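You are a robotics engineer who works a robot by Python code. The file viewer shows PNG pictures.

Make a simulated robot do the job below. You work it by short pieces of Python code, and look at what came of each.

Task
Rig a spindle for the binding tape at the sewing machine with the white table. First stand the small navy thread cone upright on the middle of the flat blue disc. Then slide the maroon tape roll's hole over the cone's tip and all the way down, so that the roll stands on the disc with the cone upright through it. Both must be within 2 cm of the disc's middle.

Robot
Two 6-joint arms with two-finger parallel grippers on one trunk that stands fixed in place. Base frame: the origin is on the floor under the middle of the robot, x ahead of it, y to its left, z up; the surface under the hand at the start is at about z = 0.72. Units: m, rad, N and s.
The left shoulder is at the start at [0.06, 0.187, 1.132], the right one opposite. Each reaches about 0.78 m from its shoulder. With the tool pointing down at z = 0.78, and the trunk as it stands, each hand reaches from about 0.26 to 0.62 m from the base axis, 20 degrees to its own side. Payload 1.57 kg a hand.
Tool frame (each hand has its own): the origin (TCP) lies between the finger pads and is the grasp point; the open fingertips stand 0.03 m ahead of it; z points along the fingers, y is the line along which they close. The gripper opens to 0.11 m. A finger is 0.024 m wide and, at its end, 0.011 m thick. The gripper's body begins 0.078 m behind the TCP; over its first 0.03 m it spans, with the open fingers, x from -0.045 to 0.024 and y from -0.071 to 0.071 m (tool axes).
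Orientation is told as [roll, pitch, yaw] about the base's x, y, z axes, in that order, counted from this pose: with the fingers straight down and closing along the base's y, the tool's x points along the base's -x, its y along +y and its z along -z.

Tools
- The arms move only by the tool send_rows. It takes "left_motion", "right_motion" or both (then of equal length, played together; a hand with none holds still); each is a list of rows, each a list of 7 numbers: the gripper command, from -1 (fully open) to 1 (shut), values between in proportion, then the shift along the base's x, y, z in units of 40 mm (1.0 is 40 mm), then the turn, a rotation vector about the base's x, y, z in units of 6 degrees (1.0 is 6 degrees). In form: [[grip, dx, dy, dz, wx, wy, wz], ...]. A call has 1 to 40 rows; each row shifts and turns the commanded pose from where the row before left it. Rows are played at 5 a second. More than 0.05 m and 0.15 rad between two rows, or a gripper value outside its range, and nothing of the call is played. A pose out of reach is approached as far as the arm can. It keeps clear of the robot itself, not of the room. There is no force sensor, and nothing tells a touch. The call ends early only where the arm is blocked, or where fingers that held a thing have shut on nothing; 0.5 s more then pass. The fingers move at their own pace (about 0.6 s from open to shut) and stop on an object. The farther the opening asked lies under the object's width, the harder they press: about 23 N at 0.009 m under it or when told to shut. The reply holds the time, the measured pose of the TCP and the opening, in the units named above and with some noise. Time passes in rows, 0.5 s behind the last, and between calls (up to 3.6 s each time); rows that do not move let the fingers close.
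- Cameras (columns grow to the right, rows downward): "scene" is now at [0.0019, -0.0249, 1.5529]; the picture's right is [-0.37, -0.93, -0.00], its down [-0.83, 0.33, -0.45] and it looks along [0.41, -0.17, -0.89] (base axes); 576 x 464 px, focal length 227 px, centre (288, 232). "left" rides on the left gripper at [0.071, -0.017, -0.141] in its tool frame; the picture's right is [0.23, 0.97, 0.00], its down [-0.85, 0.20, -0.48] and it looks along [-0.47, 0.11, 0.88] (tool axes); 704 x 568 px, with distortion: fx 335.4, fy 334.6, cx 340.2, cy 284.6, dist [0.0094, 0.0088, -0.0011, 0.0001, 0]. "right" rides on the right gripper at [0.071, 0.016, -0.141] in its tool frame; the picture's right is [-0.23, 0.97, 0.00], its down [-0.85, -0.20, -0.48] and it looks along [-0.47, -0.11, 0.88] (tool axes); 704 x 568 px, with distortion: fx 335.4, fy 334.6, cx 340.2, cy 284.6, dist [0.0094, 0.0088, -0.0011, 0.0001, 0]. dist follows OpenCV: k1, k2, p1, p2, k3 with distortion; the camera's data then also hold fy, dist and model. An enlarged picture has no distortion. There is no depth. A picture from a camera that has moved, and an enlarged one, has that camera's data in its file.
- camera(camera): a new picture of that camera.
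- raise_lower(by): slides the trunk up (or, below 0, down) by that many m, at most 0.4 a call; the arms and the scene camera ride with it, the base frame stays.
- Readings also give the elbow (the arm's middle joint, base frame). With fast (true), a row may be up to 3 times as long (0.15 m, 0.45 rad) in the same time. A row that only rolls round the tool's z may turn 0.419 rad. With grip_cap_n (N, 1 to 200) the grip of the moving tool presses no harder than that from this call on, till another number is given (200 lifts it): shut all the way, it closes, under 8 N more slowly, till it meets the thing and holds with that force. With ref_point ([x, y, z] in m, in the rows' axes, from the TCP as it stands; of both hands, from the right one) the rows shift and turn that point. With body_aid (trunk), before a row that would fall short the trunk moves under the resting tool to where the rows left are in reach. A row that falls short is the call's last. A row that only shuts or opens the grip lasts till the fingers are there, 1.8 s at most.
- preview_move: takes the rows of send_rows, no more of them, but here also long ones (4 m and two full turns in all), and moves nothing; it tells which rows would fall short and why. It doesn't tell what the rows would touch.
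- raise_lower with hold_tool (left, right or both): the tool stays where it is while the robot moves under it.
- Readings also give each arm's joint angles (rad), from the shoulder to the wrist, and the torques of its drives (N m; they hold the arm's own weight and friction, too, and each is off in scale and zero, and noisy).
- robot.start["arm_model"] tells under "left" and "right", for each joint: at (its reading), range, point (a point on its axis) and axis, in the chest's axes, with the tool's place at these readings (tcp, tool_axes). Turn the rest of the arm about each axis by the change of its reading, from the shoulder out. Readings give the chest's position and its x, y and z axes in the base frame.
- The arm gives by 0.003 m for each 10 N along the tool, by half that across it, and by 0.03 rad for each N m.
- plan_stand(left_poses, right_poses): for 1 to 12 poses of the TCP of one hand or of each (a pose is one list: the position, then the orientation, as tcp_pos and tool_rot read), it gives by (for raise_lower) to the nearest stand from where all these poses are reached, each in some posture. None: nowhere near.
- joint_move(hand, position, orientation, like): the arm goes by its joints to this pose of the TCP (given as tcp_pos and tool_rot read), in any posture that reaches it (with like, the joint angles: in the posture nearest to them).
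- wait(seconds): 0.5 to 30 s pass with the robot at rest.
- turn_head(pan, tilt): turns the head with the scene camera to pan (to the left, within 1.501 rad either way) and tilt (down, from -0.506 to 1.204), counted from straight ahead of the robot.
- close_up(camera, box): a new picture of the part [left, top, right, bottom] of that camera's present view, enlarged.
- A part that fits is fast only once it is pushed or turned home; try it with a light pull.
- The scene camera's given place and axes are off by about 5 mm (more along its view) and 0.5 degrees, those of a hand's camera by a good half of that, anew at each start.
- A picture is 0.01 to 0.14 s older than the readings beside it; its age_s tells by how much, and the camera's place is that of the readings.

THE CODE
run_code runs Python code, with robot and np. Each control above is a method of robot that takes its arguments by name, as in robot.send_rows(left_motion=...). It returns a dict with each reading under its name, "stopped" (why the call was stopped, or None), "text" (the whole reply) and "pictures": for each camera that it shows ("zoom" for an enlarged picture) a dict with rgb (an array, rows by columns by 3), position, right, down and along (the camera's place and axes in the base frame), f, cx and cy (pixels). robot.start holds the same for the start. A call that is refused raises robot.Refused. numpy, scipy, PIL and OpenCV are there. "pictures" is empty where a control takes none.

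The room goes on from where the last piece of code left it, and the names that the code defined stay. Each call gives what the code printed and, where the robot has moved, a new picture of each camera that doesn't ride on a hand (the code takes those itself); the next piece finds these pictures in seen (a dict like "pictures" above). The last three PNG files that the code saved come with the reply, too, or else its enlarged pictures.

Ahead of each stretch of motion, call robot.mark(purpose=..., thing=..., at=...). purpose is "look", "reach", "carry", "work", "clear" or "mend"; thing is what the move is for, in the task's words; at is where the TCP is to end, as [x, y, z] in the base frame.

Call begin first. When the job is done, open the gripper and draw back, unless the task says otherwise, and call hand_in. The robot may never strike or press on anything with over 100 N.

Request:
begin()

```text
The code runs in /workdir/runs/start0.
time_s: 0.0
left_tcp_pos: [0.4624, 0.0421, 0.9472]
left_tool_rot: [0.0, 0.001, -0.002]
left_grip_width: 0.1101
left_joint angles: [-0.344, 0.709, 0.0, 1.553, 0.0, 0.878, 0.342]
left_joint torques: [-0.71, -7.84, -0.08, -5.07, 0.21, -0.11, 0.01]
left_elbow: [0.2612, 0.118, 1.3274]
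right_tcp_pos: [0.3921, -0.2985, 1.0323]
right_tool_rot: [-0.001, 0.002, -0.001]
right_grip_width: 0.1099
right_joint angles: [0.321, 0.326, 0.0, 1.848, 0.0, 0.967, -0.321]
right_joint torques: [0.57, -9.15, 0.18, -3.27, -0.09, 0.0, 0.01]
right_elbow: [0.1783, -0.2279, 1.395]
trunk travel left (down, up): [-0.66, 0.33]
chest position: [0.0023, 0.0004, 1.1318]
chest axes: [[1.0, -0.0004, -0.0014], [0.0004, 1.0, 0.0007], [0.0014, -0.0007, 1.0]]
head pan, tilt: [-0.379, 1.107]
at 0 s; pictures: scene
```

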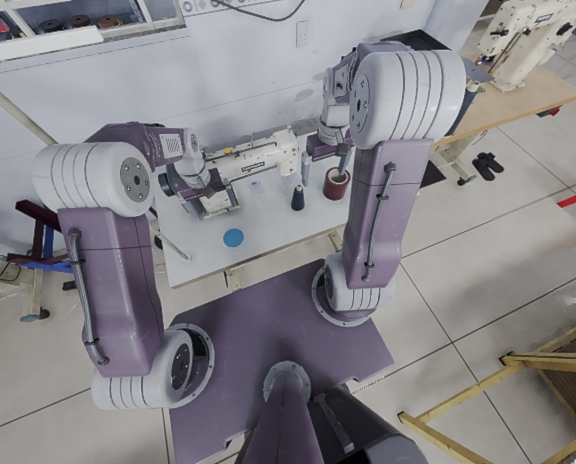

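```python
from PIL import Image
import json
print({k:v for k,v in robot.start.items() if k not in('pictures','text')})
def save(p,name):
    Image.fromarray(np.asarray(p['rgb']).astype(np.uint8)).save(name)
def info(p): return {k:v for k,v in p.items() if k!='rgb'}
z=robot.close_up(camera='scene',box=[190,120,380,273]); pz=z['pictures']['zoom']; save(pz,'z.png'); print(info(pz), pz['rgb'].shape)
pl=robot.camera(camera='left')['pictures']['left']; save(pl,'l.png'); print(info(pl))
pr=robot.camera(camera='right')['pictures']['right']; save(pr,'r.png'); print(info(pr))
print(info(robot.start['pictures']['scene']))
```

```text
{'stopped': None, 'time_s': 0.0, 'left_tcp_pos': [0.4624, 0.0421, 0.9472], 'left_tool_rot': [0.0, 0.001, -0.002], 'left_grip_width': 0.1101, 'left_joint angles': [-0.344, 0.709, 0.0, 1.553, 0.0, 0.878, 0.342], 'left_joint torques': [-0.71, -7.84, -0.08, -5.07, 0.21, -0.11, 0.01], 'left_elbow': [0.2612, 0.118, 1.3274], 'right_tcp_pos': [0.3921, -0.2985, 1.0323], 'right_tool_rot': [-0.001, 0.002, -0.001], 'right_grip_width': 0.1099, 'right_joint angles': [0.321, 0.326, 0.0, 1.848, 0.0, 0.967, -0.321], 'right_joint torques': [0.57, -9.15, 0.18, -3.27, -0.09, 0.0, 0.01], 'right_elbow': [0.1783, -0.2279, 1.395], 'trunk travel left (down, up)': [-0.66, 0.33], 'chest position': [0.0023, 0.0004, 1.1318], 'chest axes': [[1.0, -0.0004, -0.0014], [0.0004, 1.0, 0.0007], [0.0014, -0.0007, 1.0]], 'head pan, tilt': [-0.379, 1.107], 'arm_model': {'left': {'at': [-0.34313, 0.70948, 0.0, 1.55369, 0.00017, 0.8779, 0.34243], 'range': [[-2.25147, 2.25147], [-0.31416, 2.70526], [0.0, 0.0], [0.03491, 2.56563], [-2.86234, 2.86234], [-0.95993, 2.00713], [-3.00197, 3.00197]], 'point': [[0.0586, 0.1881, -0.0997], [0.0584, 0.1882, 0.0003], [0.1109, 0.1695, 0.0654], [0.2573, 0.1172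, 0.1956], [0.3357, 0.0892, 0.1701], [0.4597, 0.0449, 0.0612], [0.4598, 0.0448, -0.0088]], 'axis': [[-0.0014, 0.0007, 1.0], [0.3364, 0.9417, -0.0002], [0.0, 0.0, 0.0], [0.3364, 0.9417, -0.0002], [-0.7257, 0.2594, 0.6372], [0.3363, 0.9417, -0.0003], [-0.0018, 0.001, 1.0]], 'slides': [False, False, False, False, False, False, False], 'tcp': [0.4602, 0.0446, -0.1818], 'tool_axes': [[-1.0, 0.0006, -0.0018], [0.0006, 1.0, -0.001], [0.0018, -0.001, -1.0]]}, 'right': {'at': [0.32166, 0.3269, 0.0, 1.84813, 0.0, 0.96604, -0.32132], 'range': [[-2.25147, 2.25147], [-0.31416, 2.70526], [0.0, 0.0], [0.03491, 2.56563], [-2.86234, 2.86234], [-0.95993, 2.00713], [-3.00197, 3.00197]], 'point': [[0.0586, -0.1866, -0.0994], [0.0584, -0.1865, 0.0006], [0.0844, -0.1952, 0.0818], [0.1751, -0.2253, 0.2606], [0.2559, -0.2523, 0.2425], [0.3895, -0.2968, 0.1456], [0.3896, -0.2969, 0.0756]], 'axis': [[0.0014, -0.0007, -1.0], [0.3162, 0.9487, -0.0003], [0.0, 0.0, 0.0], [0.3162, 0.9487, -0.0003], [0.7815, -0.2606, -0.5669], [0.3162, 0.9487, -0.0002], [0.0018, -0.0008, -1.0]], 'slides': [False, False, False, False, False, False, False], 'tcp': [0.3899, -0.297, -0.0974], 'tool_axes': [[-1.0, 0.0004, -0.0018], [0.0004, 1.0, -0.0008], [0.0018, -0.0008, -1.0]]}}}
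{'position': array([ 0.0019, -0.0249,  1.5529]), 'right': array([-3.707e-01, -9.287e-01, -2.000e-04]), 'down': array([-0.8309,  0.3317, -0.4468]), 'along': array([ 0.415 , -0.1655, -0.8946]), 'f': 687.8, 'cx': 297.1, 'cy': 339.6, 'age_s': 0.026} (464, 576, 3)
{'position': array([0.3924, 0.0284, 1.0893]), 'right': array([-0.2255,  0.9743,  0.0013]), 'down': array([0.8556, 0.1974, 0.4785]), 'along': array([ 0.466 ,  0.109 , -0.8781]), 'f': 335.4, 'cx': 340.2, 'cy': 284.6, 'fy': 334.6, 'dist': array([ 0.0094,  0.0088, -0.0011,  0.0001,  0.    ]), 'model': 'radial', 'age_s': 0.041}
{'position': array([ 0.3223, -0.2811,  1.1733]), 'right': array([0.2289, 0.9735, 0.001 ]), 'down': array([ 0.855 , -0.2015,  0.478 ]), 'along': array([ 0.4655, -0.1085, -0.8784]), 'f': 335.4, 'cx': 340.2, 'cy': 284.6, 'fy': 334.6, 'dist': array([ 0.0094,  0.0088, -0.0011,  0.0001,  0.    ]), 'model': 'radial', 'age_s': 0.049}
{'position': array([ 0.0019, -0.0249,  1.5529]), 'right': array([-3.707e-01, -9.287e-01, -2.000e-04]), 'down': array([-0.8309,  0.3317, -0.4468]), 'along': array([ 0.415 , -0.1655, -0.8946]), 'f': 226.9, 'cx': 288.0, 'cy': 232.0, 'age_s': 0.026}
at 0 s; pictures: z.png, l.png, r.png
```

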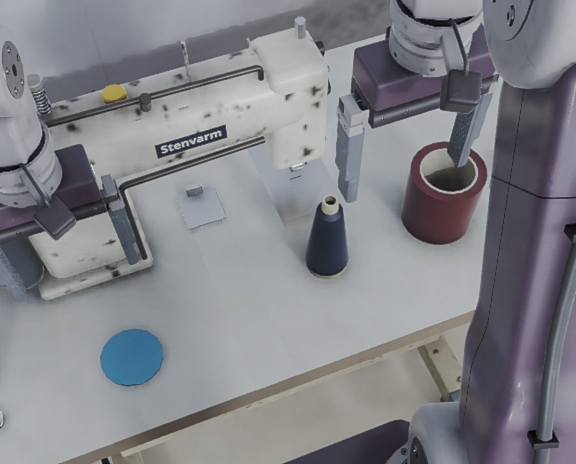

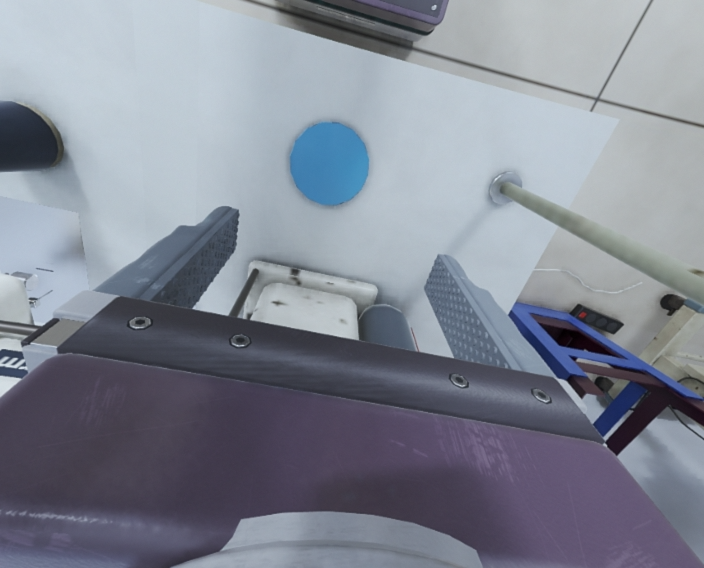

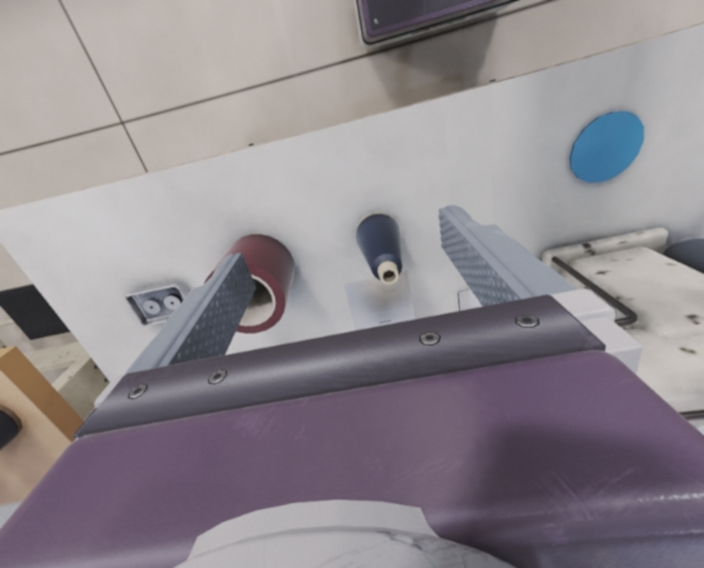

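```python
def zoom(cam,box,name):
    p=robot.close_up(camera=cam,box=box)['pictures']['zoom']; save(p,name); print(name,info(p),p['rgb'].shape); return p
s1=zoom('scene',[280,155,360,220],'s1.png')
r1=zoom('right',[190,180,430,374],'r1.png')
s2=zoom('scene',[195,200,275,265],'s2.png')
```

```text
s1.png {'position': array([ 0.0019, -0.0249,  1.5529]), 'right': array([-3.707e-01, -9.287e-01, -2.000e-04]), 'down': array([-0.8309,  0.3317, -0.4468]), 'along': array([ 0.415 , -0.1655, -0.8946]), 'f': 1619.6, 'cx': 59.6, 'cy': 549.7, 'age_s': 0.026} (464, 576, 3)
r1.png {'position': array([ 0.3223, -0.2811,  1.1733]), 'right': array([0.2289, 0.9735, 0.001 ]), 'down': array([ 0.855 , -0.2015,  0.478 ]), 'along': array([ 0.4655, -0.1085, -0.8784]), 'f': 983.6, 'cx': 440.0, 'cy': 306.8, 'age_s': 0.049} (570, 704, 3)
s2.png {'position': array([ 0.0019, -0.0249,  1.5529]), 'right': array([-3.707e-01, -9.287e-01, -2.000e-04]), 'down': array([-0.8309,  0.3317, -0.4468]), 'along': array([ 0.415 , -0.1655, -0.8946]), 'f': 1619.6, 'cx': 666.3, 'cy': 228.4, 'age_s': 0.026} (464, 576, 3)
at 0 s; pictures: s1.png, r1.png, s2.png
```

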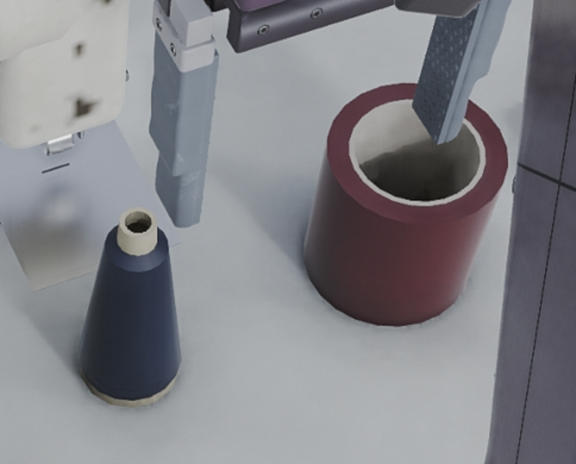

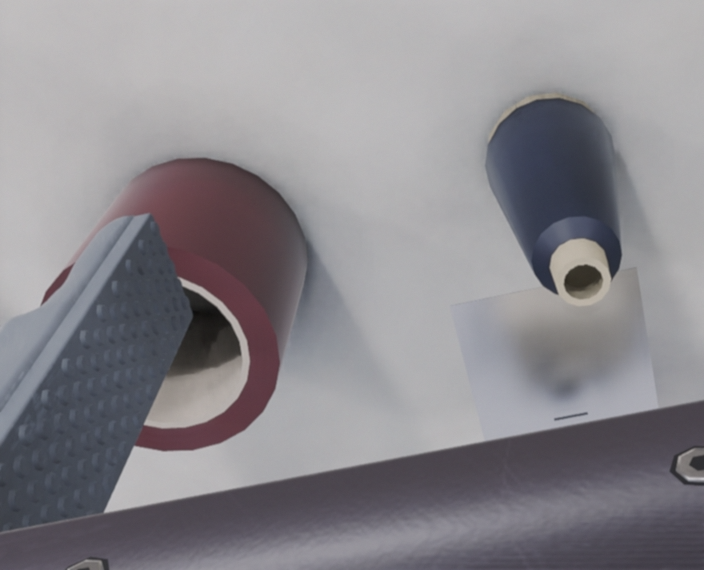

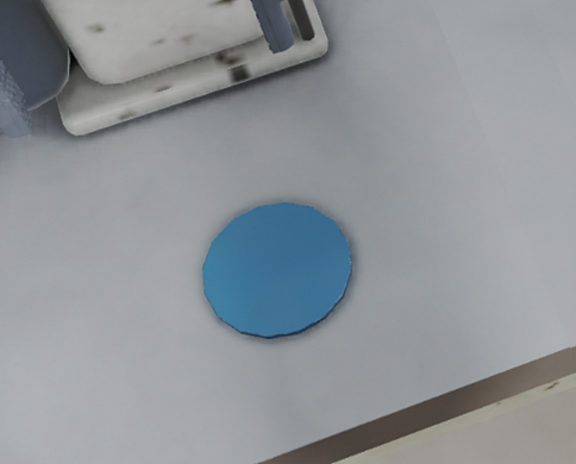

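```python
import cv2
def ray(p,u,v):
    if 'dist' in p:
        K=np.array([[p['f'],0,p['cx']],[0,p['fy'],p['cy']],[0,0,1.]])
        x,y=cv2.undistortPoints(np.array([[[u,v]]],float),K,np.array(p['dist']))[0,0]
    else: x,y=(u-p['cx'])/p['f'],(v-p['cy'])/p['f']
    d=np.array(p['right'])*x+np.array(p['down'])*y+np.array(p['along'])
    return np.array(p['position']),d/np.linalg.norm(d)
def onz(p,u,v,z):
    o,d=ray(p,u,v); return o+d*(z-o[2])/d[2]
def tri(*rs):
    A=np.zeros((3,3));b=np.zeros(3)
    for o,d in rs:
        M=np.eye(3)-np.outer(d,d);A+=M;b+=M@o
    X=np.linalg.solve(A,b)
    return X,[float(np.linalg.norm(np.cross(X-o,d))) for o,d in rs]
def proj(p,X):
    X=np.atleast_2d(X)-np.array(p['position'])
    c=np.stack([X@np.array(p['right']),X@np.array(p['down']),X@np.array(p['along'])],1)
    if 'dist' in p:
        K=np.array([[p['f'],0,p['cx']],[0,p['fy'],p['cy']],[0,0,1.]])
        return cv2.projectPoints(c,np.zeros(3),np.zeros(3),K,np.array(p['dist']))[0][:,0]
    return np.stack([p['cx']+p['f']*c[:,0]/c[:,2],p['cy']+p['f']*c[:,1]/c[:,2]],1)
l1=zoom('left',[270,110,394,210],'l1.png')
r2=zoom('right',[545,96,669,196],'r2.png')
def bluecont(p):
    im=p['rgb'].astype(int)
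    m=((im[...,2]-im[...,0])>50).astype(np.uint8)
    cs,_=cv2.findContours(m,cv2.RETR_EXTERNAL,cv2.CHAIN_APPROX_NONE)
    return max(cs,key=cv2.contourArea)[:,0].astype(float)
def circ(P):
    A=np.c_[2*P[:,:2],np.ones(len(P))]; s=np.linalg.lstsq(A,(P[:,:2]**2).sum(1),rcond=None)[0]
    r=np.sqrt(s[2]+s[0]**2+s[1]**2); return s[0],s[1],r,np.std(np.linalg.norm(P[:,:2]-s[:2],axis=1))
for z in (0.71,0.72,0.725,0.73,0.74):
    print(z)
    for n,p in (('s',s2),('l',l1),('r',r2)):
        c=bluecont(p); P=np.array([onz(p,u,v,z) for u,v in c]); print('  ',n,np.round(circ(P),4))
print('tip',tri(ray(s1,138.5,221),ray(r1,584,281)))
l2=zoom('left',[0,70,124,170],'l2.png')
```

```text
l1.png {'position': array([0.3924, 0.0284, 1.0893]), 'right': array([-0.2255,  0.9743,  0.0013]), 'down': array([0.8556, 0.1974, 0.4785]), 'along': array([ 0.466 ,  0.109 , -0.8781]), 'f': 1906.6, 'cx': 398.6, 'cy': 992.0, 'age_s': 0.041} (570, 704, 3)
r2.png {'position': array([ 0.3223, -0.2811,  1.1733]), 'right': array([0.2289, 0.9735, 0.001 ]), 'down': array([ 0.855 , -0.2015,  0.478 ]), 'along': array([ 0.4655, -0.1085, -0.8784]), 'f': 1914.0, 'cx': -1146.5, 'cy': 1064.9, 'age_s': 0.049} (570, 704, 3)
0.71
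   s [4.523e-01 3.650e-02 4.210e-02 3.000e-04]
   l [4.54e-01 3.12e-02 4.25e-02 2.00e-04]
   r [0.4533 0.0366 0.0427 0.0005]
0.72
   s [4.469e-01 3.580e-02 4.160e-02 3.000e-04]
   l [4.524e-01 3.110e-02 4.140e-02 2.000e-04]
   r [0.4505 0.0298 0.0418 0.0005]
0.725
   s [4.443e-01 3.540e-02 4.140e-02 3.000e-04]
   l [4.516e-01 3.110e-02 4.090e-02 2.000e-04]
   r [4.49e-01 2.63e-02 4.13e-02 4.00e-04]
0.73
   s [4.416e-01 3.510e-02 4.110e-02 3.000e-04]
   l [4.508e-01 3.110e-02 4.030e-02 2.000e-04]
   r [4.476e-01 2.290e-02 4.080e-02 4.000e-04]
0.74
   s [4.362e-01 3.430e-02 4.060e-02 3.000e-04]
   l [4.492e-01 3.100e-02 3.920e-02 2.000e-04]
   r [4.448e-01 1.600e-02 3.990e-02 4.000e-04]
tip (array([ 0.49371719, -0.26689006,  0.85340147]), [0.00025224324919950834, 0.0002522432491994622])
l2.png {'position': array([0.3924, 0.0284, 1.0893]), 'right': array([-0.2255,  0.9743,  0.0013]), 'down': array([0.8556, 0.1974, 0.4785]), 'along': array([ 0.466 ,  0.109 , -0.8781]), 'f': 1917.1, 'cx': 1913.0, 'cy': 1210.1, 'age_s': 0.041} (570, 704, 3)
at 0 s; pictures: l1.png, r2.png, l2.png
```

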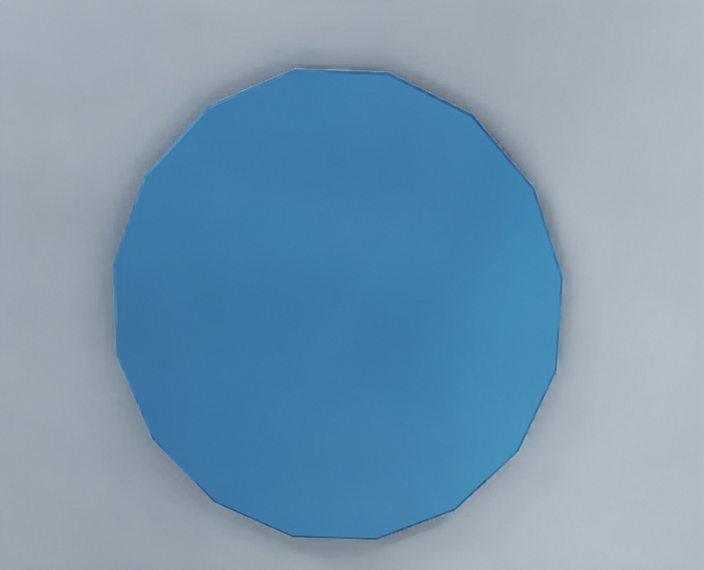

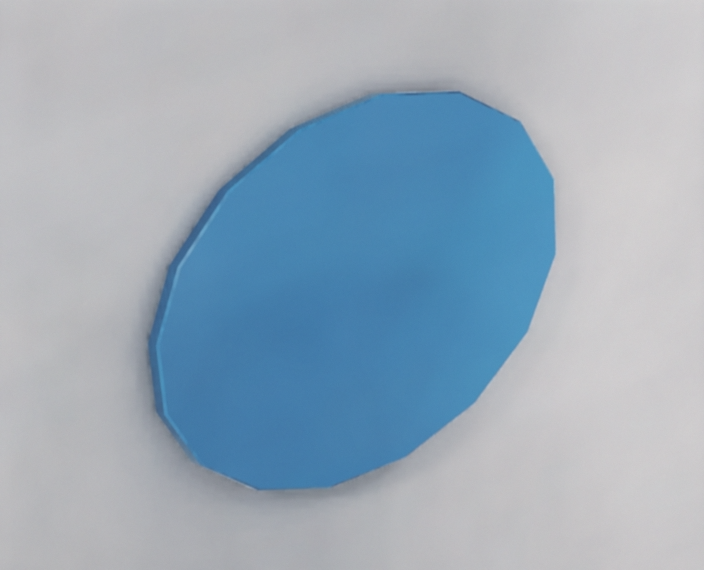

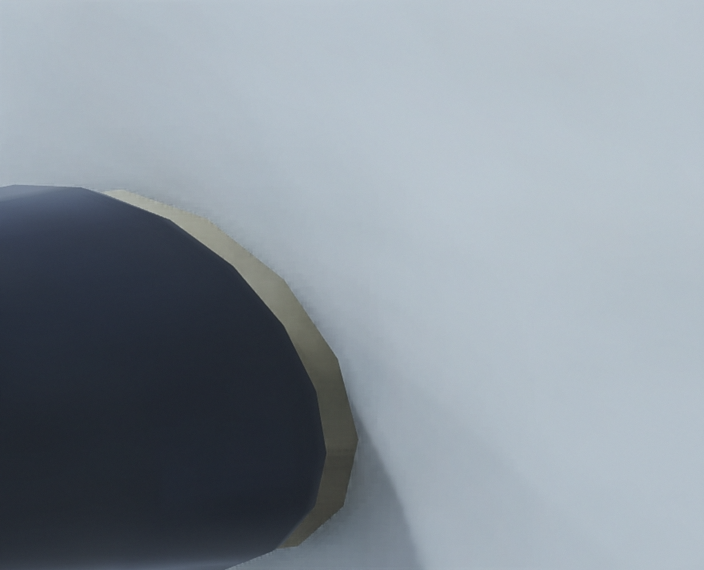

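```python
def up(p,box,name,s=3):
    im=Image.fromarray(p['rgb'].astype(np.uint8)).crop(box); im=im.resize((im.width*s,im.height*s),Image.BICUBIC); im.save(name)
for z in (0.712,0.717,0.722):
    print(z)
    print(' cone base l',np.round(circ(np.array([onz(l2,u,v,z) for u,v in [(122,190),(208,219),(284,279),(338,358),(358,439),(344,505),(298,546)]])),4))
    print(' cone base r',np.round(circ(np.array([onz(r1,u,v,z) for u,v in [(489,141),(497,121),(513,104),(533,95),(556,94),(579,100),(597,114)]])),4))
    print(' cone base s',np.round(circ(np.array([onz(s1,u,v,z) for u,v in [(84,378),(94,394),(111,404),(131,407),(150,404),(167,394),(177,378)]])),4))
    print(' roll base s',np.round(circ(np.array([onz(s1,u,v,z) for u,v in [(305,255),(312,282),(332,306),(359,321),(390,326),(422,321),(449,306),(465,285)]])),4))
    print(' roll base r',np.round(circ(np.array([onz(r1,u,v,z) for u,v in [(134,178),(167,161),(202,158),(238,166),(272,186),(296,215),(308,250)]])),4))
for z in (0.80,0.81,0.82,0.83):
    print(z)
    print(' roll top out s',np.round(circ(np.array([onz(s1,u,v,z) for u,v in [(327,150),(331,125),(347,102),(372,87),(402,83),(490,118),(505,146),(506,172),(496,197),(474,215),(445,222),(410,222),(378,215),(350,199),(333,175)]])),4))
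    print(' roll top in s',np.round(circ(np.array([onz(s1,u,v,z) for u,v in [(355,145),(360,122),(378,107),(402,102),(480,160),(472,181),(453,196),(420,201),(388,192),(365,172)]])),4))
    print(' roll top out r',np.round(circ(np.array([onz(r1,u,v,z) for u,v in [(175,247),(212,260),(248,287),(272,323),(280,366),(270,402),(246,431),(211,447),(172,450),(136,443),(42,303)]])),4))
    print(' roll top in r',np.round(circ(np.array([onz(r1,u,v,z) for u,v in [(185,286),(210,300),(232,325),(243,355),(240,385),(224,409),(197,422),(165,424)]])),4))
s3=zoom('scene',[316,160,356,204],'s3.png')
s4=zoom('scene',[280,180,316,214],'s4.png')
r3=zoom('right',[330,200,440,292],'r3.png')
```

```text
0.712
 cone base l [ 4.964e-01 -2.697e-01  3.060e-02  1.000e-04]
 cone base r [ 4.945e-01 -2.668e-01  2.960e-02  3.000e-04]
 cone base s [ 4.934e-01 -2.676e-01  3.000e-02  2.000e-04]
 roll base s [ 5.075e-01 -4.506e-01  5.180e-02  4.000e-04]
 roll base r [ 5.087e-01 -4.486e-01  5.260e-02  1.000e-04]
0.717
 cone base l [ 4.950e-01 -2.657e-01  3.020e-02  1.000e-04]
 cone base r [ 4.926e-01 -2.670e-01  2.930e-02  3.000e-04]
 cone base s [ 4.905e-01 -2.662e-01  2.980e-02  2.000e-04]
 roll base s [ 5.045e-01 -4.480e-01  5.140e-02  4.000e-04]
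 roll base r [ 5.067e-01 -4.468e-01  5.200e-02  1.000e-04]
0.722
 cone base l [ 4.936e-01 -2.618e-01  2.980e-02  1.000e-04]
 cone base r [ 4.907e-01 -2.671e-01  2.900e-02  3.000e-04]
 cone base s [ 4.876e-01 -2.647e-01  2.960e-02  2.000e-04]
 roll base s [ 5.015e-01 -4.455e-01  5.110e-02  4.000e-04]
 roll base r [ 5.046e-01 -4.450e-01  5.140e-02  1.000e-04]
0.8
 roll top out s [ 0.5174 -0.4581  0.0537  0.0007]
 roll top in s [ 0.5187 -0.4595  0.0377  0.0007]
 roll top out r [ 5.143e-01 -4.532e-01  5.340e-02  5.000e-04]
 roll top in r [ 5.155e-01 -4.542e-01  3.770e-02  5.000e-04]
0.81
 roll top out s [ 0.5106 -0.4523  0.053   0.0007]
 roll top in s [ 0.5118 -0.4538  0.0372  0.0007]
 roll top out r [ 5.092e-01 -4.486e-01  5.200e-02  5.000e-04]
 roll top in r [ 5.103e-01 -4.495e-01  3.670e-02  5.000e-04]
0.82
 roll top out s [ 0.5037 -0.4466  0.0522  0.0007]
 roll top in s [ 0.505  -0.448   0.0367  0.0007]
 roll top out r [ 5.041e-01 -4.440e-01  5.050e-02  5.000e-04]
 roll top in r [ 5.051e-01 -4.449e-01  3.570e-02  5.000e-04]
0.83
 roll top out s [ 0.4969 -0.4408  0.0515  0.0007]
 roll top in s [ 0.4981 -0.4422  0.0362  0.0007]
 roll top out r [ 0.4989 -0.4394  0.0491  0.0005]
 roll top in r [ 5.000e-01 -4.402e-01  3.470e-02  4.000e-04]
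s3.png {'position': array([ 0.0019, -0.0249,  1.5529]), 'right': array([-3.707e-01, -9.287e-01, -2.000e-04]), 'down': array([-0.8309,  0.3317, -0.4468]), 'along': array([ 0.415 , -0.1655, -0.8946]), 'f': 2392.6, 'cx': -218.2, 'cy': 759.3, 'age_s': 0.026} (464, 576, 3)
s4.png {'position': array([ 0.0019, -0.0249,  1.5529]), 'right': array([-3.707e-01, -9.287e-01, -2.000e-04]), 'down': array([-0.8309,  0.3317, -0.4468]), 'along': array([ 0.415 , -0.1655, -0.8946]), 'f': 3096.3, 'cx': 151.5, 'cy': 709.6, 'age_s': 0.026} (464, 576, 3)
r3.png {'position': array([ 0.3223, -0.2811,  1.1733]), 'right': array([0.2289, 0.9735, 0.001 ]), 'down': array([ 0.855 , -0.2015,  0.478 ]), 'along': array([ 0.4655, -0.1085, -0.8784]), 'f': 2073.7, 'cx': 75.2, 'cy': 523.5, 'age_s': 0.049} (570, 704, 3)
at 0 s; pictures: s3.png, s4.png, r3.png
```

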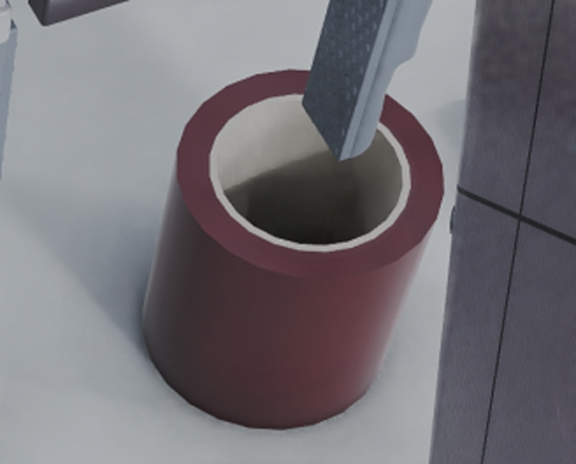

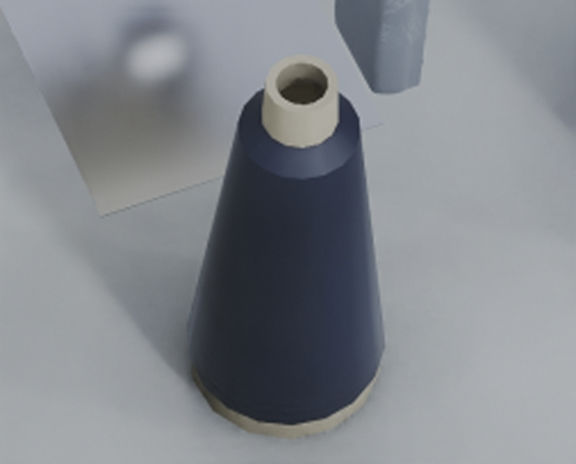

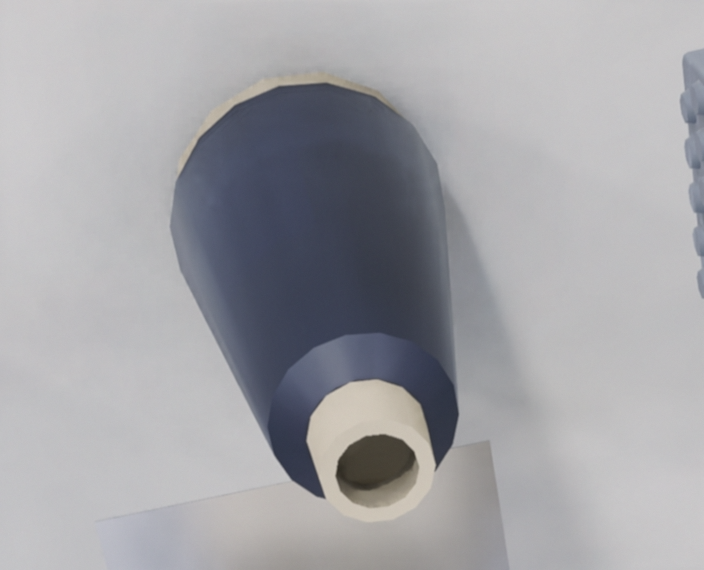

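```python
np.set_printoptions(suppress=True,precision=4)
ps=robot.start['pictures']['scene']
print('pole base',onz(pl,505,188,0.72),onz(ps,188,259,0.72))
for z in (0.8,0.9,1.0,1.1,1.2,1.3): print(z,proj(ps,[0.435,0.23,z]),proj(pl,[0.435,0.23,z]))
print('foot',onz(s1,60,150,0.72),'slot',onz(s1,56,168,0.717),onz(r1,571,416,0.717))
print('plate corner',onz(s1,33,290,0.716),onz(r1,452,304,0.716))
print('base plate',onz(s2,75,135,0.715),onz(s2,328,55,0.715))
for x in (0.58,0.6,0.62,0.64):
    for nm,(u,v) in dict(headbotL=(277,168),headbotR=(322,155),headtop=(325,70)).items():
        o,d=ray(pz,u,v); print(x,nm,o+d*(x-o[0])/d[0])
a=zoom('scene',[0,60,240,300],'a.png')
b=zoom('scene',[200,110,320,210],'b.png')
c=zoom('left',[0,200,220,400],'c.png')
```

```text
pole base [0.4325 0.2208 0.72  ] [0.4233 0.2241 0.72  ]
0.8 [[176.9061 249.0878]] [[552.9304 213.6558]]
0.9 [[163.1276 237.1576]] [[645.111  260.9311]]
1.0 [[145.4496 221.8509]] [[901.4625 384.1824]]
1.1 [[121.9435 201.498 ]] [[29487.6216 12933.1379]]
1.2 [[ 89.1585 173.1109]] [[-3801.7228 -2577.8358]]
1.3 [[ 40.2494 130.7625]] [[-152.7097 -182.0856]]
foot [ 0.6603 -0.2878  0.72  ] slot [ 0.6497 -0.2808  0.717 ] [ 0.649  -0.2818  0.717 ]
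plate corner [ 0.5656 -0.2318  0.716 ] [ 0.5645 -0.331   0.716 ]
base plate [0.5789 0.124  0.715 ] [ 0.5772 -0.0319  0.715 ]
0.58 headbotL [ 0.58   -0.2268  0.8379]
0.58 headbotR [ 0.58   -0.2916  0.8359]
0.58 headtop [ 0.58   -0.2903  0.9797]
0.6 headbotL [ 0.6    -0.2338  0.8131]
0.6 headbotR [ 0.6    -0.3008  0.8111]
0.6 headtop [ 0.6    -0.2995  0.9599]
0.62 headbotL [ 0.62   -0.2408  0.7884]
0.62 headbotR [ 0.62   -0.3101  0.7863]
0.62 headtop [ 0.62   -0.3087  0.9401]
0.64 headbotL [ 0.64   -0.2478  0.7636]
0.64 headbotR [ 0.64   -0.3193  0.7614]
0.64 headtop [ 0.64   -0.3179  0.9202]
a.png {'position': array([ 0.0019, -0.0249,  1.5529]), 'right': array([-0.3707, -0.9287, -0.0002]), 'down': array([-0.8309,  0.3317, -0.4468]), 'along': array([ 0.415 , -0.1655, -0.8946]), 'f': 438.6, 'cx': 556.8, 'cy': 332.5, 'age_s': 0.026} (464, 576, 3)
b.png {'position': array([ 0.0019, -0.0249,  1.5529]), 'right': array([-0.3707, -0.9287, -0.0002]), 'down': array([-0.8309,  0.3317, -0.4468]), 'along': array([ 0.415 , -0.1655, -0.8946]), 'f': 1052.7, 'cx': 417.9, 'cy': 566.1, 'age_s': 0.026} (464, 576, 3)
c.png {'position': array([0.3924, 0.0284, 1.0893]), 'right': array([-0.2255,  0.9743,  0.0013]), 'down': array([0.8556, 0.1974, 0.4785]), 'along': array([ 0.466 ,  0.109 , -0.8781]), 'f': 955.0, 'cx': 998.5, 'cy': 240.6, 'age_s': 0.041} (570, 704, 3)
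at 0 s; pictures: a.png, b.png, c.png
```

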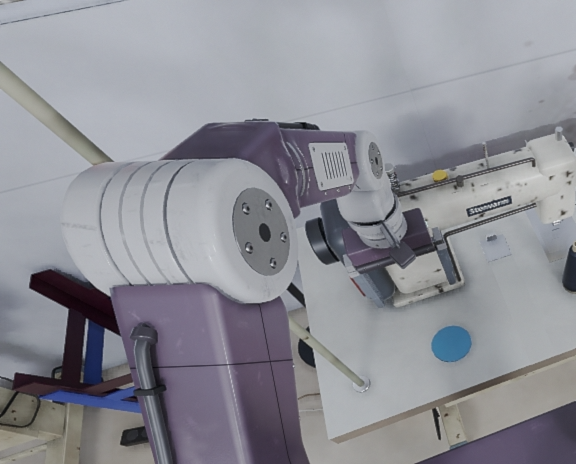

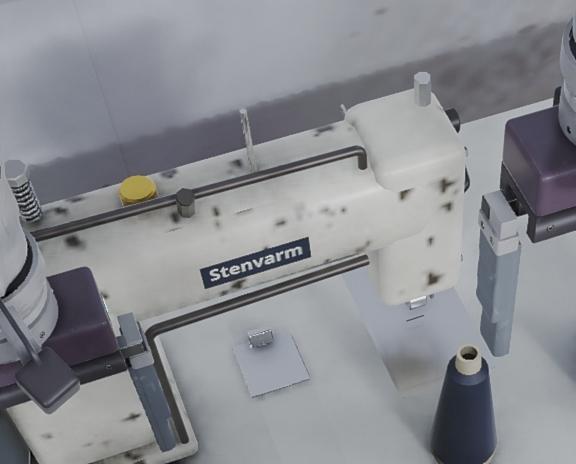

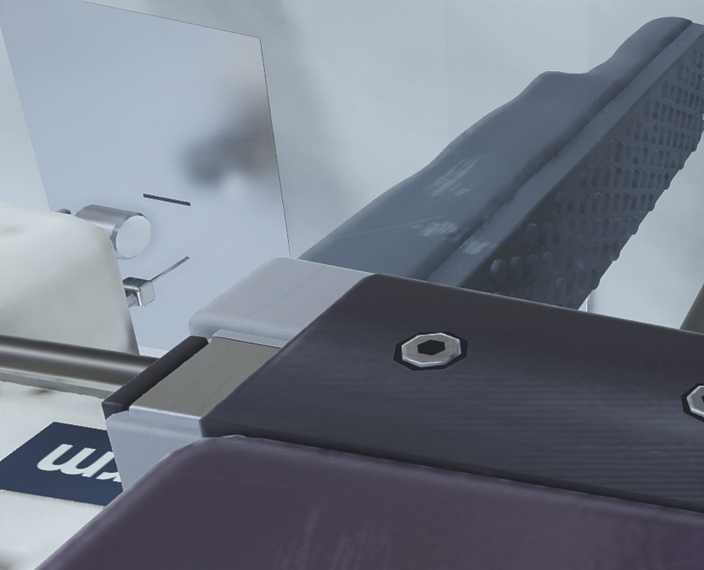

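```python
from scipy.spatial.transform import Rotation as Rot
from math import comb
st=robot.start
def bez(P,n=400):
    P=np.array(P,float);k=len(P)-1;t=np.linspace(0,1,n)[:,None]
    return sum(comb(k,i)*t**i*(1-t)**(k-i)*P[i] for i in range(k+1))
def ease(n):
    t=np.linspace(0,1,n+1); return 0.25*t+0.75*(3*t**2-2*t**3)
def mkrows(curve,n,g0,g1=None,rotvec=(0,0,0)):
    g1=g0 if g1 is None else g1
    s=np.r_[0,np.cumsum(np.linalg.norm(np.diff(curve,axis=0),axis=1))]; e=ease(n)
    P=np.stack([np.interp(e*s[-1],s,curve[:,i]) for i in range(3)],1)
    rows=[[float(g0+(g1-g0)*e[i+1])]+list(map(float,(P[i+1]-P[i])/0.04))+list(map(float,np.array(rotvec)*(e[i+1]-e[i])/np.radians(6))) for i in range(n)]
    return rows,P
gw=lambda w:1-2*w/0.11
L0=np.array(st['left_tcp_pos']);R0=np.array(st['right_tcp_pos'])
lrows,LP=mkrows(bez([L0,[0.29,0.07,0.99],[0.285,0.23,1.02]]),10,-1,rotvec=(0,0,np.radians(30)))
cone=np.array([0.4935,-0.267])
rrows,RP=mkrows(bez([R0,[*cone,1.0],[*cone,0.90]]),10,-1,gw(0.08))
pole=np.array([0.432,0.221])
for p,e in zip(LP,ease(10)):
    a=np.radians(30)*e; Rm=np.array([[np.cos(a),-np.sin(a)],[np.sin(a),np.cos(a)]]); q=Rm.T@(pole-p[:2])
    print(p, 'pole clearance',np.linalg.norm(np.maximum(np.abs(q)-[0.055,0.09],0)).round(3))
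print(robot.preview_move(left_motion=lrows,right_motion=rrows)['text'])
print(robot.plan_stand(right_poses=[[*cone,0.83,0,0,0],[0.452,0.031,0.83,0,0,0],[0.507,-0.447,0.80,0,0,0],[0.507,-0.447,0.9,0,0,0],[0.452,0.031,0.98,0,0,0],[0.452,0.031,0.80,0,0,0]])['text'])
```

```text
[0.4624 0.0421 0.9472] pole clearance 0.089
[0.4495 0.0444 0.9505] pole clearance 0.087
[0.4267 0.0498 0.9564] pole clearance 0.08
[0.3973 0.0597 0.9646] pole clearance 0.066
[0.3652 0.0759 0.9746] pole clearance 0.055
[0.335  0.0997 0.9855] pole clearance 0.07
[0.3114 0.1301 0.9962] pole clearance 0.089
[0.2963 0.163  1.0054] pole clearance 0.093
[0.2887 0.1933 1.0126] pole clearance 0.086
[0.2857 0.2167 1.0174] pole clearance 0.075
[0.285 0.23  1.02 ] pole clearance 0.068
every row is in reach
by: None
at 0 s; pictures: scene
```

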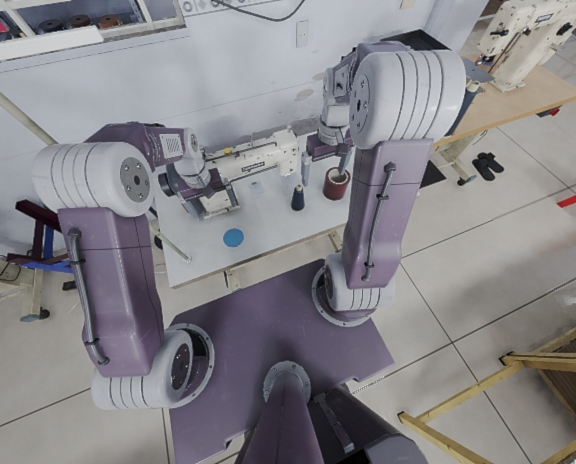

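```python
poses=[[*cone,0.83],[0.452,0.031,0.83],[0.507,-0.447,0.80],[0.507,-0.447,0.9],[0.452,0.031,0.98],[0.452,0.031,0.80]]
for p in poses:
    print(np.array(p),robot.plan_stand(right_poses=[list(map(float,p))+[0,0,0]])['text'],'|',robot.preview_move(right_motion=[[-1]+list(map(float,(np.array(p)-R0)/0.04))+[0,0,0]],left_motion=[[-1]+list(map(float,(LP[-1]-L0)/0.04))+[0,0,5]])['text'])
```

```text
[ 0.4935 -0.267   0.83  ] by: 0.0 | every row is in reach
[0.452 0.031 0.83 ] by: None | every row is in reach
[ 0.507 -0.447  0.8  ] by: None | every row is in reach
[ 0.507 -0.447  0.9  ] by: None | every row is in reach
[0.452 0.031 0.98 ] by: None | every row is in reach
[0.452 0.031 0.8  ] by: None | every row is in reach
at 0 s; pictures: scene
```

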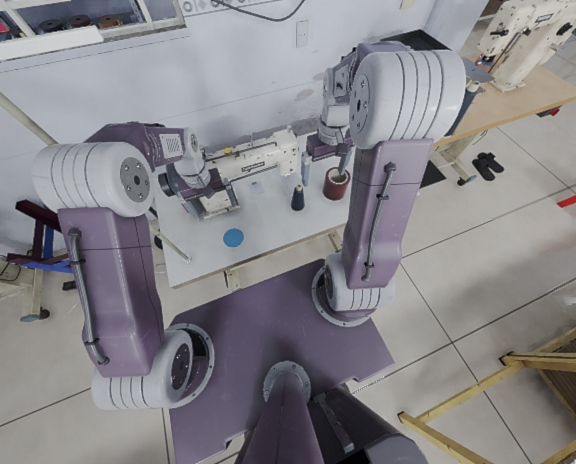

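```python
robot.mark(purpose='reach',thing='small navy thread cone',at=[float(cone[0]),float(cone[1]),0.83])
st=robot.send_rows(left_motion=lrows,right_motion=rrows); print(st['text'])
pr=robot.camera(camera='right')['pictures']['right']; save(pr,'r.png'); print(info(pr))
pl=robot.camera(camera='left')['pictures']['left']; save(pl,'l.png'); print(info(pl))
r4=zoom('right',[230,120,430,320],'r4.png')
```

```text
time_s: 3.1
left_tcp_pos: [0.2847, 0.2317, 1.0189]
left_tool_rot: [0.003, 0.003, 0.524]
left_grip_width: 0.1101
left_joint angles: [0.197, -0.017, 0.0, 2.382, 0.0, 0.778, 0.328]
left_joint torques: [-0.81, -3.02, -0.31, -4.9, 0.17, -0.09, 0.02]
left_elbow: [0.0882, 0.1955, 1.4181]
right_tcp_pos: [0.4937, -0.2667, 0.9003]
right_tool_rot: [-0.001, 0.0, -0.003]
right_grip_width: 0.0809
right_joint angles: [0.182, 0.848, 0.0, 1.497, -0.002, 0.796, -0.178]
right_joint torques: [0.16, -13.42, 0.16, -2.7, -0.11, 0.01, 0.06]
right_elbow: [0.2909, -0.2292, 1.2972]
left joints allow a turn about the tool's z of: [3.316, -2.618]
right joints allow a turn about the tool's z of: [3.142, -2.793]
trunk travel left (down, up): [-0.66, 0.33]
chest position: [0.0009, 0.0001, 1.1315]
chest axes: [[1.0, 0.0, -0.001], [0.0, 1.0, 0.0002], [0.001, -0.0002, 1.0]]
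head pan, tilt: [-0.379, 1.107]
{'position': array([ 0.4223, -0.2498,  1.04  ]), 'right': array([ 0.2298,  0.9732, -0.0018]), 'down': array([ 0.8552, -0.201 ,  0.4778]), 'along': array([ 0.4647, -0.1113, -0.8784]), 'f': 335.4, 'cx': 340.2, 'cy': 284.6, 'fy': 334.6, 'dist': array([ 0.0094,  0.0088, -0.0011,  0.0001,  0.    ]), 'model': 'radial', 'age_s': 0.033}
{'position': array([0.2308, 0.1832, 1.1587]), 'right': array([-0.6846,  0.7289,  0.0026]), 'down': array([0.6415, 0.6008, 0.477 ]), 'along': array([ 0.3462,  0.3282, -0.8789]), 'f': 335.4, 'cx': 340.2, 'cy': 284.6, 'fy': 334.6, 'dist': array([ 0.0094,  0.0088, -0.0011,  0.0001,  0.    ]), 'model': 'radial', 'age_s': 0.025}
r4.png {'position': array([ 0.4223, -0.2498,  1.04  ]), 'right': array([ 0.2298,  0.9732, -0.0018]), 'down': array([ 0.8552, -0.201 ,  0.4778]), 'along': array([ 0.4647, -0.1113, -0.8784]), 'f': 956.2, 'cx': 380.9, 'cy': 468.4, 'age_s': 0.033} (570, 704, 3)
at 3 s; pictures: scene, r.png, l.png, r4.png
```

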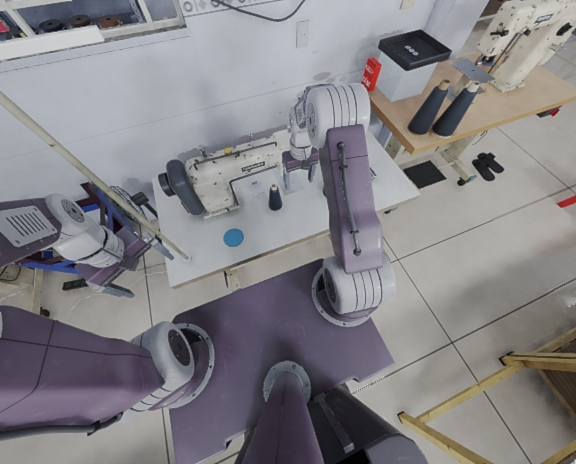

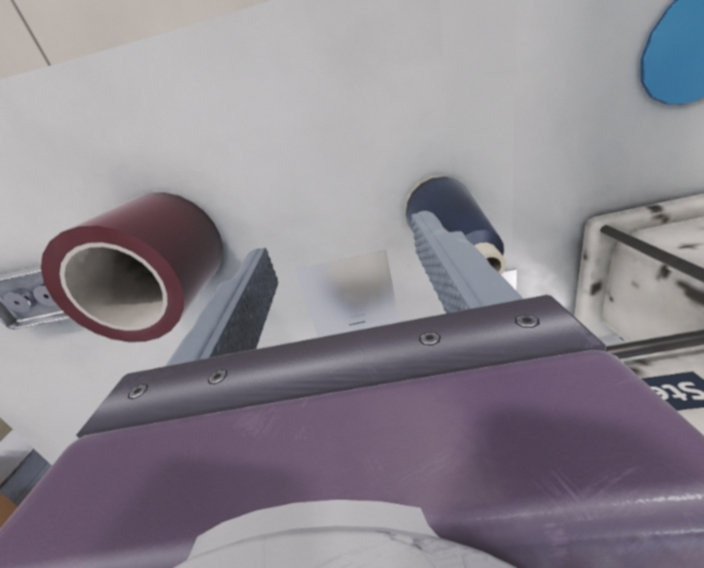

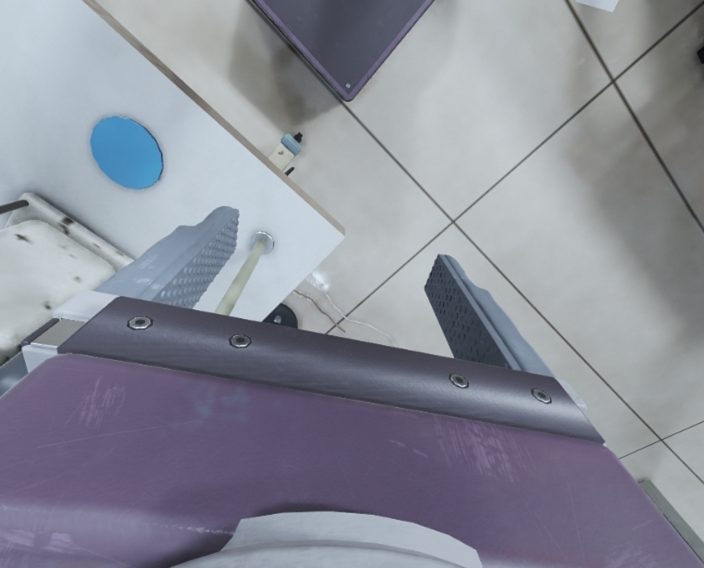

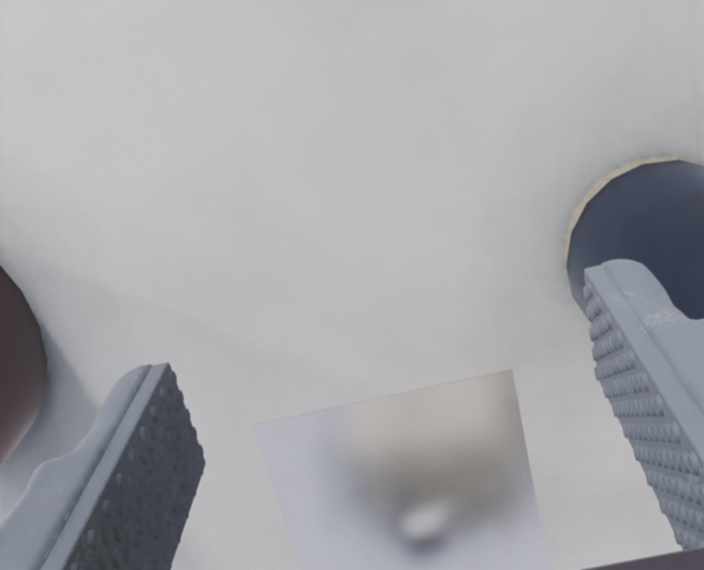

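```python
s5=zoom('scene',[255,178,299,214],'s5.png')
r5=zoom('right',[390,165,530,278],'r5.png')
r6=zoom('right',[30,180,240,350],'r6.png')
```

```text
s5.png {'position': array([ 0.0013, -0.0241,  1.553 ]), 'right': array([-0.3703, -0.9289,  0.0002]), 'down': array([-0.8308,  0.3311, -0.4473]), 'along': array([ 0.4154, -0.1658, -0.8944]), 'f': 2924.2, 'cx': 429.8, 'cy': 696.0, 'age_s': 0.044} (464, 576, 3)
r5.png {'position': array([ 0.4223, -0.2498,  1.04  ]), 'right': array([ 0.2298,  0.9732, -0.0018]), 'down': array([ 0.8552, -0.201 ,  0.4778]), 'along': array([ 0.4647, -0.1113, -0.8784]), 'f': 1689.8, 'cx': -249.4, 'cy': 602.1, 'age_s': 0.033} (570, 704, 3)
r6.png {'position': array([ 0.4223, -0.2498,  1.04  ]), 'right': array([ 0.2298,  0.9732, -0.0018]), 'down': array([ 0.8552, -0.201 ,  0.4778]), 'along': array([ 0.4647, -0.1113, -0.8784]), 'f': 1123.6, 'cx': 1031.9, 'cy': 349.9, 'age_s': 0.033} (570, 704, 3)
at 3 s; pictures: s5.png, r5.png, r6.png
```

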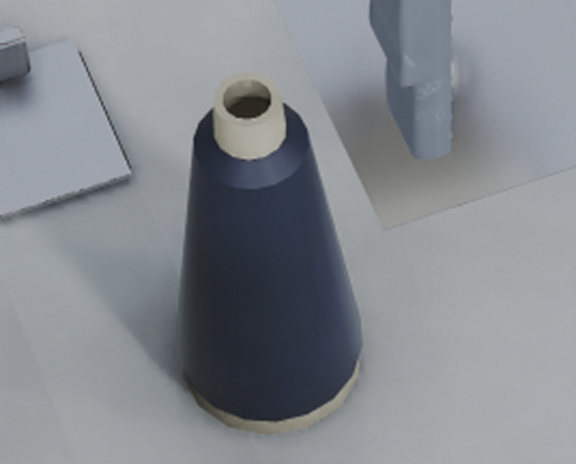

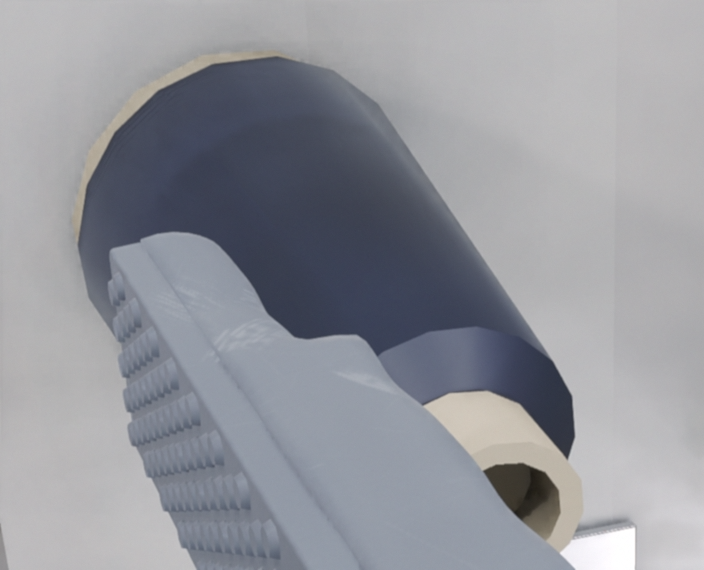

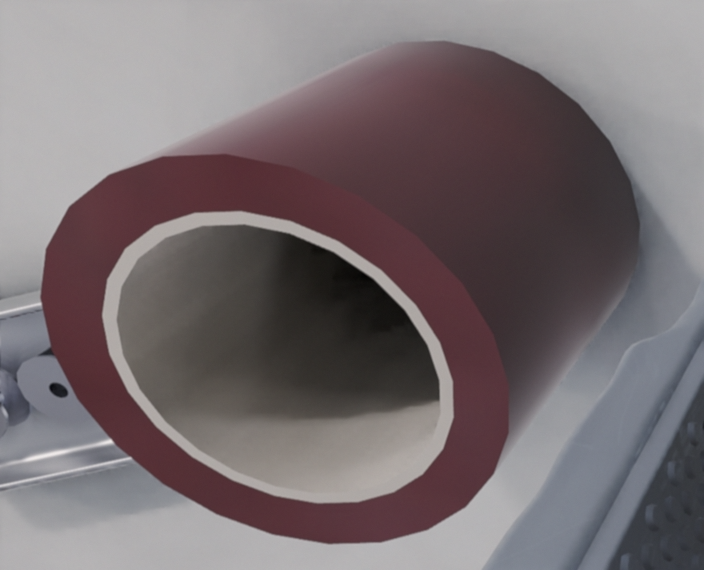

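```python
print('tip',tri(ray(s5,248,99),ray(r5,516,504)))
def cf(p,pts,z): return np.round(circ(np.array([onz(p,u,v,z) for u,v in pts])),4)
for z in (0.712,0.715,0.718):
    print(z,'cone r',cf(r5,[(73,232),(77,185),(92,143),(122,102),(160,72),(205,54),(255,50),(303,61)],z),'s',cf(s5,[(184,380),(197,406),(223,425),(258,433),(296,430),(330,414),(352,390),(362,362)],z))
    print('   roll base',cf(r6,[(395,43),(444,41),(493,52),(541,75),(582,108),(613,150),(634,194),(640,238),(632,278)],z))
    c=bluecont(zoom('left',[70,100,194,200],'tmp.png')) if False else None
for z in (0.81,0.815,0.82):
    print(z,'top out',cf(r6,[(45,248),(68,204),(109,173),(163,156),(226,154),(293,169),(360,198),(420,240),(467,292),(498,349),(510,406),(504,458),(478,499),(438,528),(386,543),(328,543),(268,529),(208,504),(151,469),(102,424),(63,365),(42,304)],z),
     'in',cf(r6,[(121,283),(137,252),(166,232),(205,224),(249,226),(296,237),(342,260),(383,292),(415,330),(436,371),(440,410),(434,448),(411,476),(373,492),(329,495),(281,485),(232,465),(187,435),(152,397),(127,357),(118,320)],z))
l3=robot.close_up(camera='left',box=[70,100,194,200])['pictures']['zoom']
for z in (0.715,0.718,0.721): print(z,cf(l3,bluecont(l3),z),cf(l1,bluecont(l1),z))
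```

```text
tip (array([ 0.5321, -0.1779,  0.8502]), [0.0010548401178537192, 0.0010548401178537238])
0.712 cone r [ 0.5307 -0.1809  0.0294  0.0001] s [ 0.5326 -0.1775  0.0312  0.0003]
   roll base [ 0.5073 -0.4505  0.0523  0.0002]
0.715 cone r [ 0.5297 -0.1815  0.0291  0.0001] s [ 0.5307 -0.177   0.0311  0.0003]
   roll base [ 0.5066 -0.4486  0.0518  0.0002]
0.718 cone r [ 0.5287 -0.1821  0.0289  0.0001] s [ 0.5288 -0.1764  0.0309  0.0003]
   roll base [ 0.5058 -0.4468  0.0513  0.0002]
0.81 top out [ 0.508  -0.4513  0.0522  0.0007] in [ 0.5083 -0.4515  0.0362  0.001 ]
0.815 top out [ 0.5062 -0.4469  0.0511  0.0006] in [ 0.5064 -0.4472  0.0354  0.0009]
0.82 top out [ 0.5043 -0.4425  0.0499  0.0006] in [ 0.5046 -0.4428  0.0346  0.0009]
0.715 [0.4518 0.0323 0.042  0.0003] [0.4532 0.0312 0.042  0.0002]
0.718 [0.4503 0.0334 0.0417 0.0003] [0.4527 0.0311 0.0416 0.0002]
0.721 [0.4488 0.0344 0.0414 0.0003] [0.4523 0.0311 0.0413 0.0002]
at 3 s; pictures: 041_zoom.png
```

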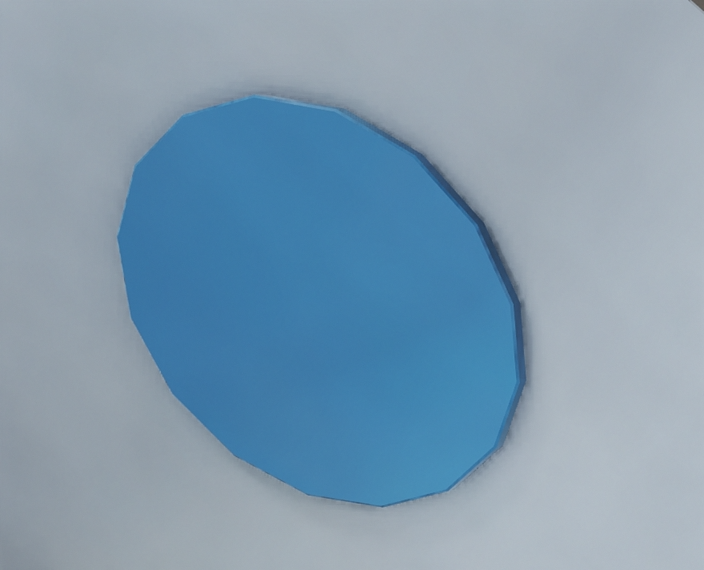

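```python
c_=dict(position=np.array([0.3924,0.0284,1.0893]),right=np.array([-0.2255,0.9743,0.0013]),down=np.array([0.8556,0.1974,0.4785]),along=np.array([0.466,0.109,-0.8781]),f=955.0,cx=998.5,cy=240.6)
print('label corner',tri(ray(b,310,257),ray(c_,53,422)))
print('rod lower end',tri(ray(b,185,441),ray(pr,603,230)))
# lower rod (runs along y): intersect in x-z
def xz(r1_,r2_):
    (o1,d1),(o2,d2)=r1_,r2_; t=np.linalg.solve(np.c_[d1[[0,2]],-d2[[0,2]]],(o2-o1)[[0,2]]); return o1+t[0]*d1
print('rod',xz(ray(b,260,295),ray(pr,660,343)),xz(ray(b,260,295),ray(c_,50,358)))
s6=zoom('scene',[220,110,340,210],'s6.png')
```

```text
label corner (array([ 0.5976, -0.1684,  0.8998]), [0.00038712048650162443, 0.00038712048650167203])
rod lower end (array([ 0.5908, -0.0244,  0.721 ]), [2.9082283037164e-05, 2.9082283037146682e-05])
rod [ 0.617  -0.1252  0.8526] [ 0.5701 -0.1175  0.906 ]
s6.png {'position': array([ 0.0013, -0.0241,  1.553 ]), 'right': array([-0.3703, -0.9289,  0.0002]), 'down': array([-0.8308,  0.3311, -0.4473]), 'along': array([ 0.4154, -0.1658, -0.8944]), 'f': 1052.7, 'cx': 325.1, 'cy': 566.1, 'age_s': 0.044} (464, 576, 3)
at 3 s; pictures: s6.png
```

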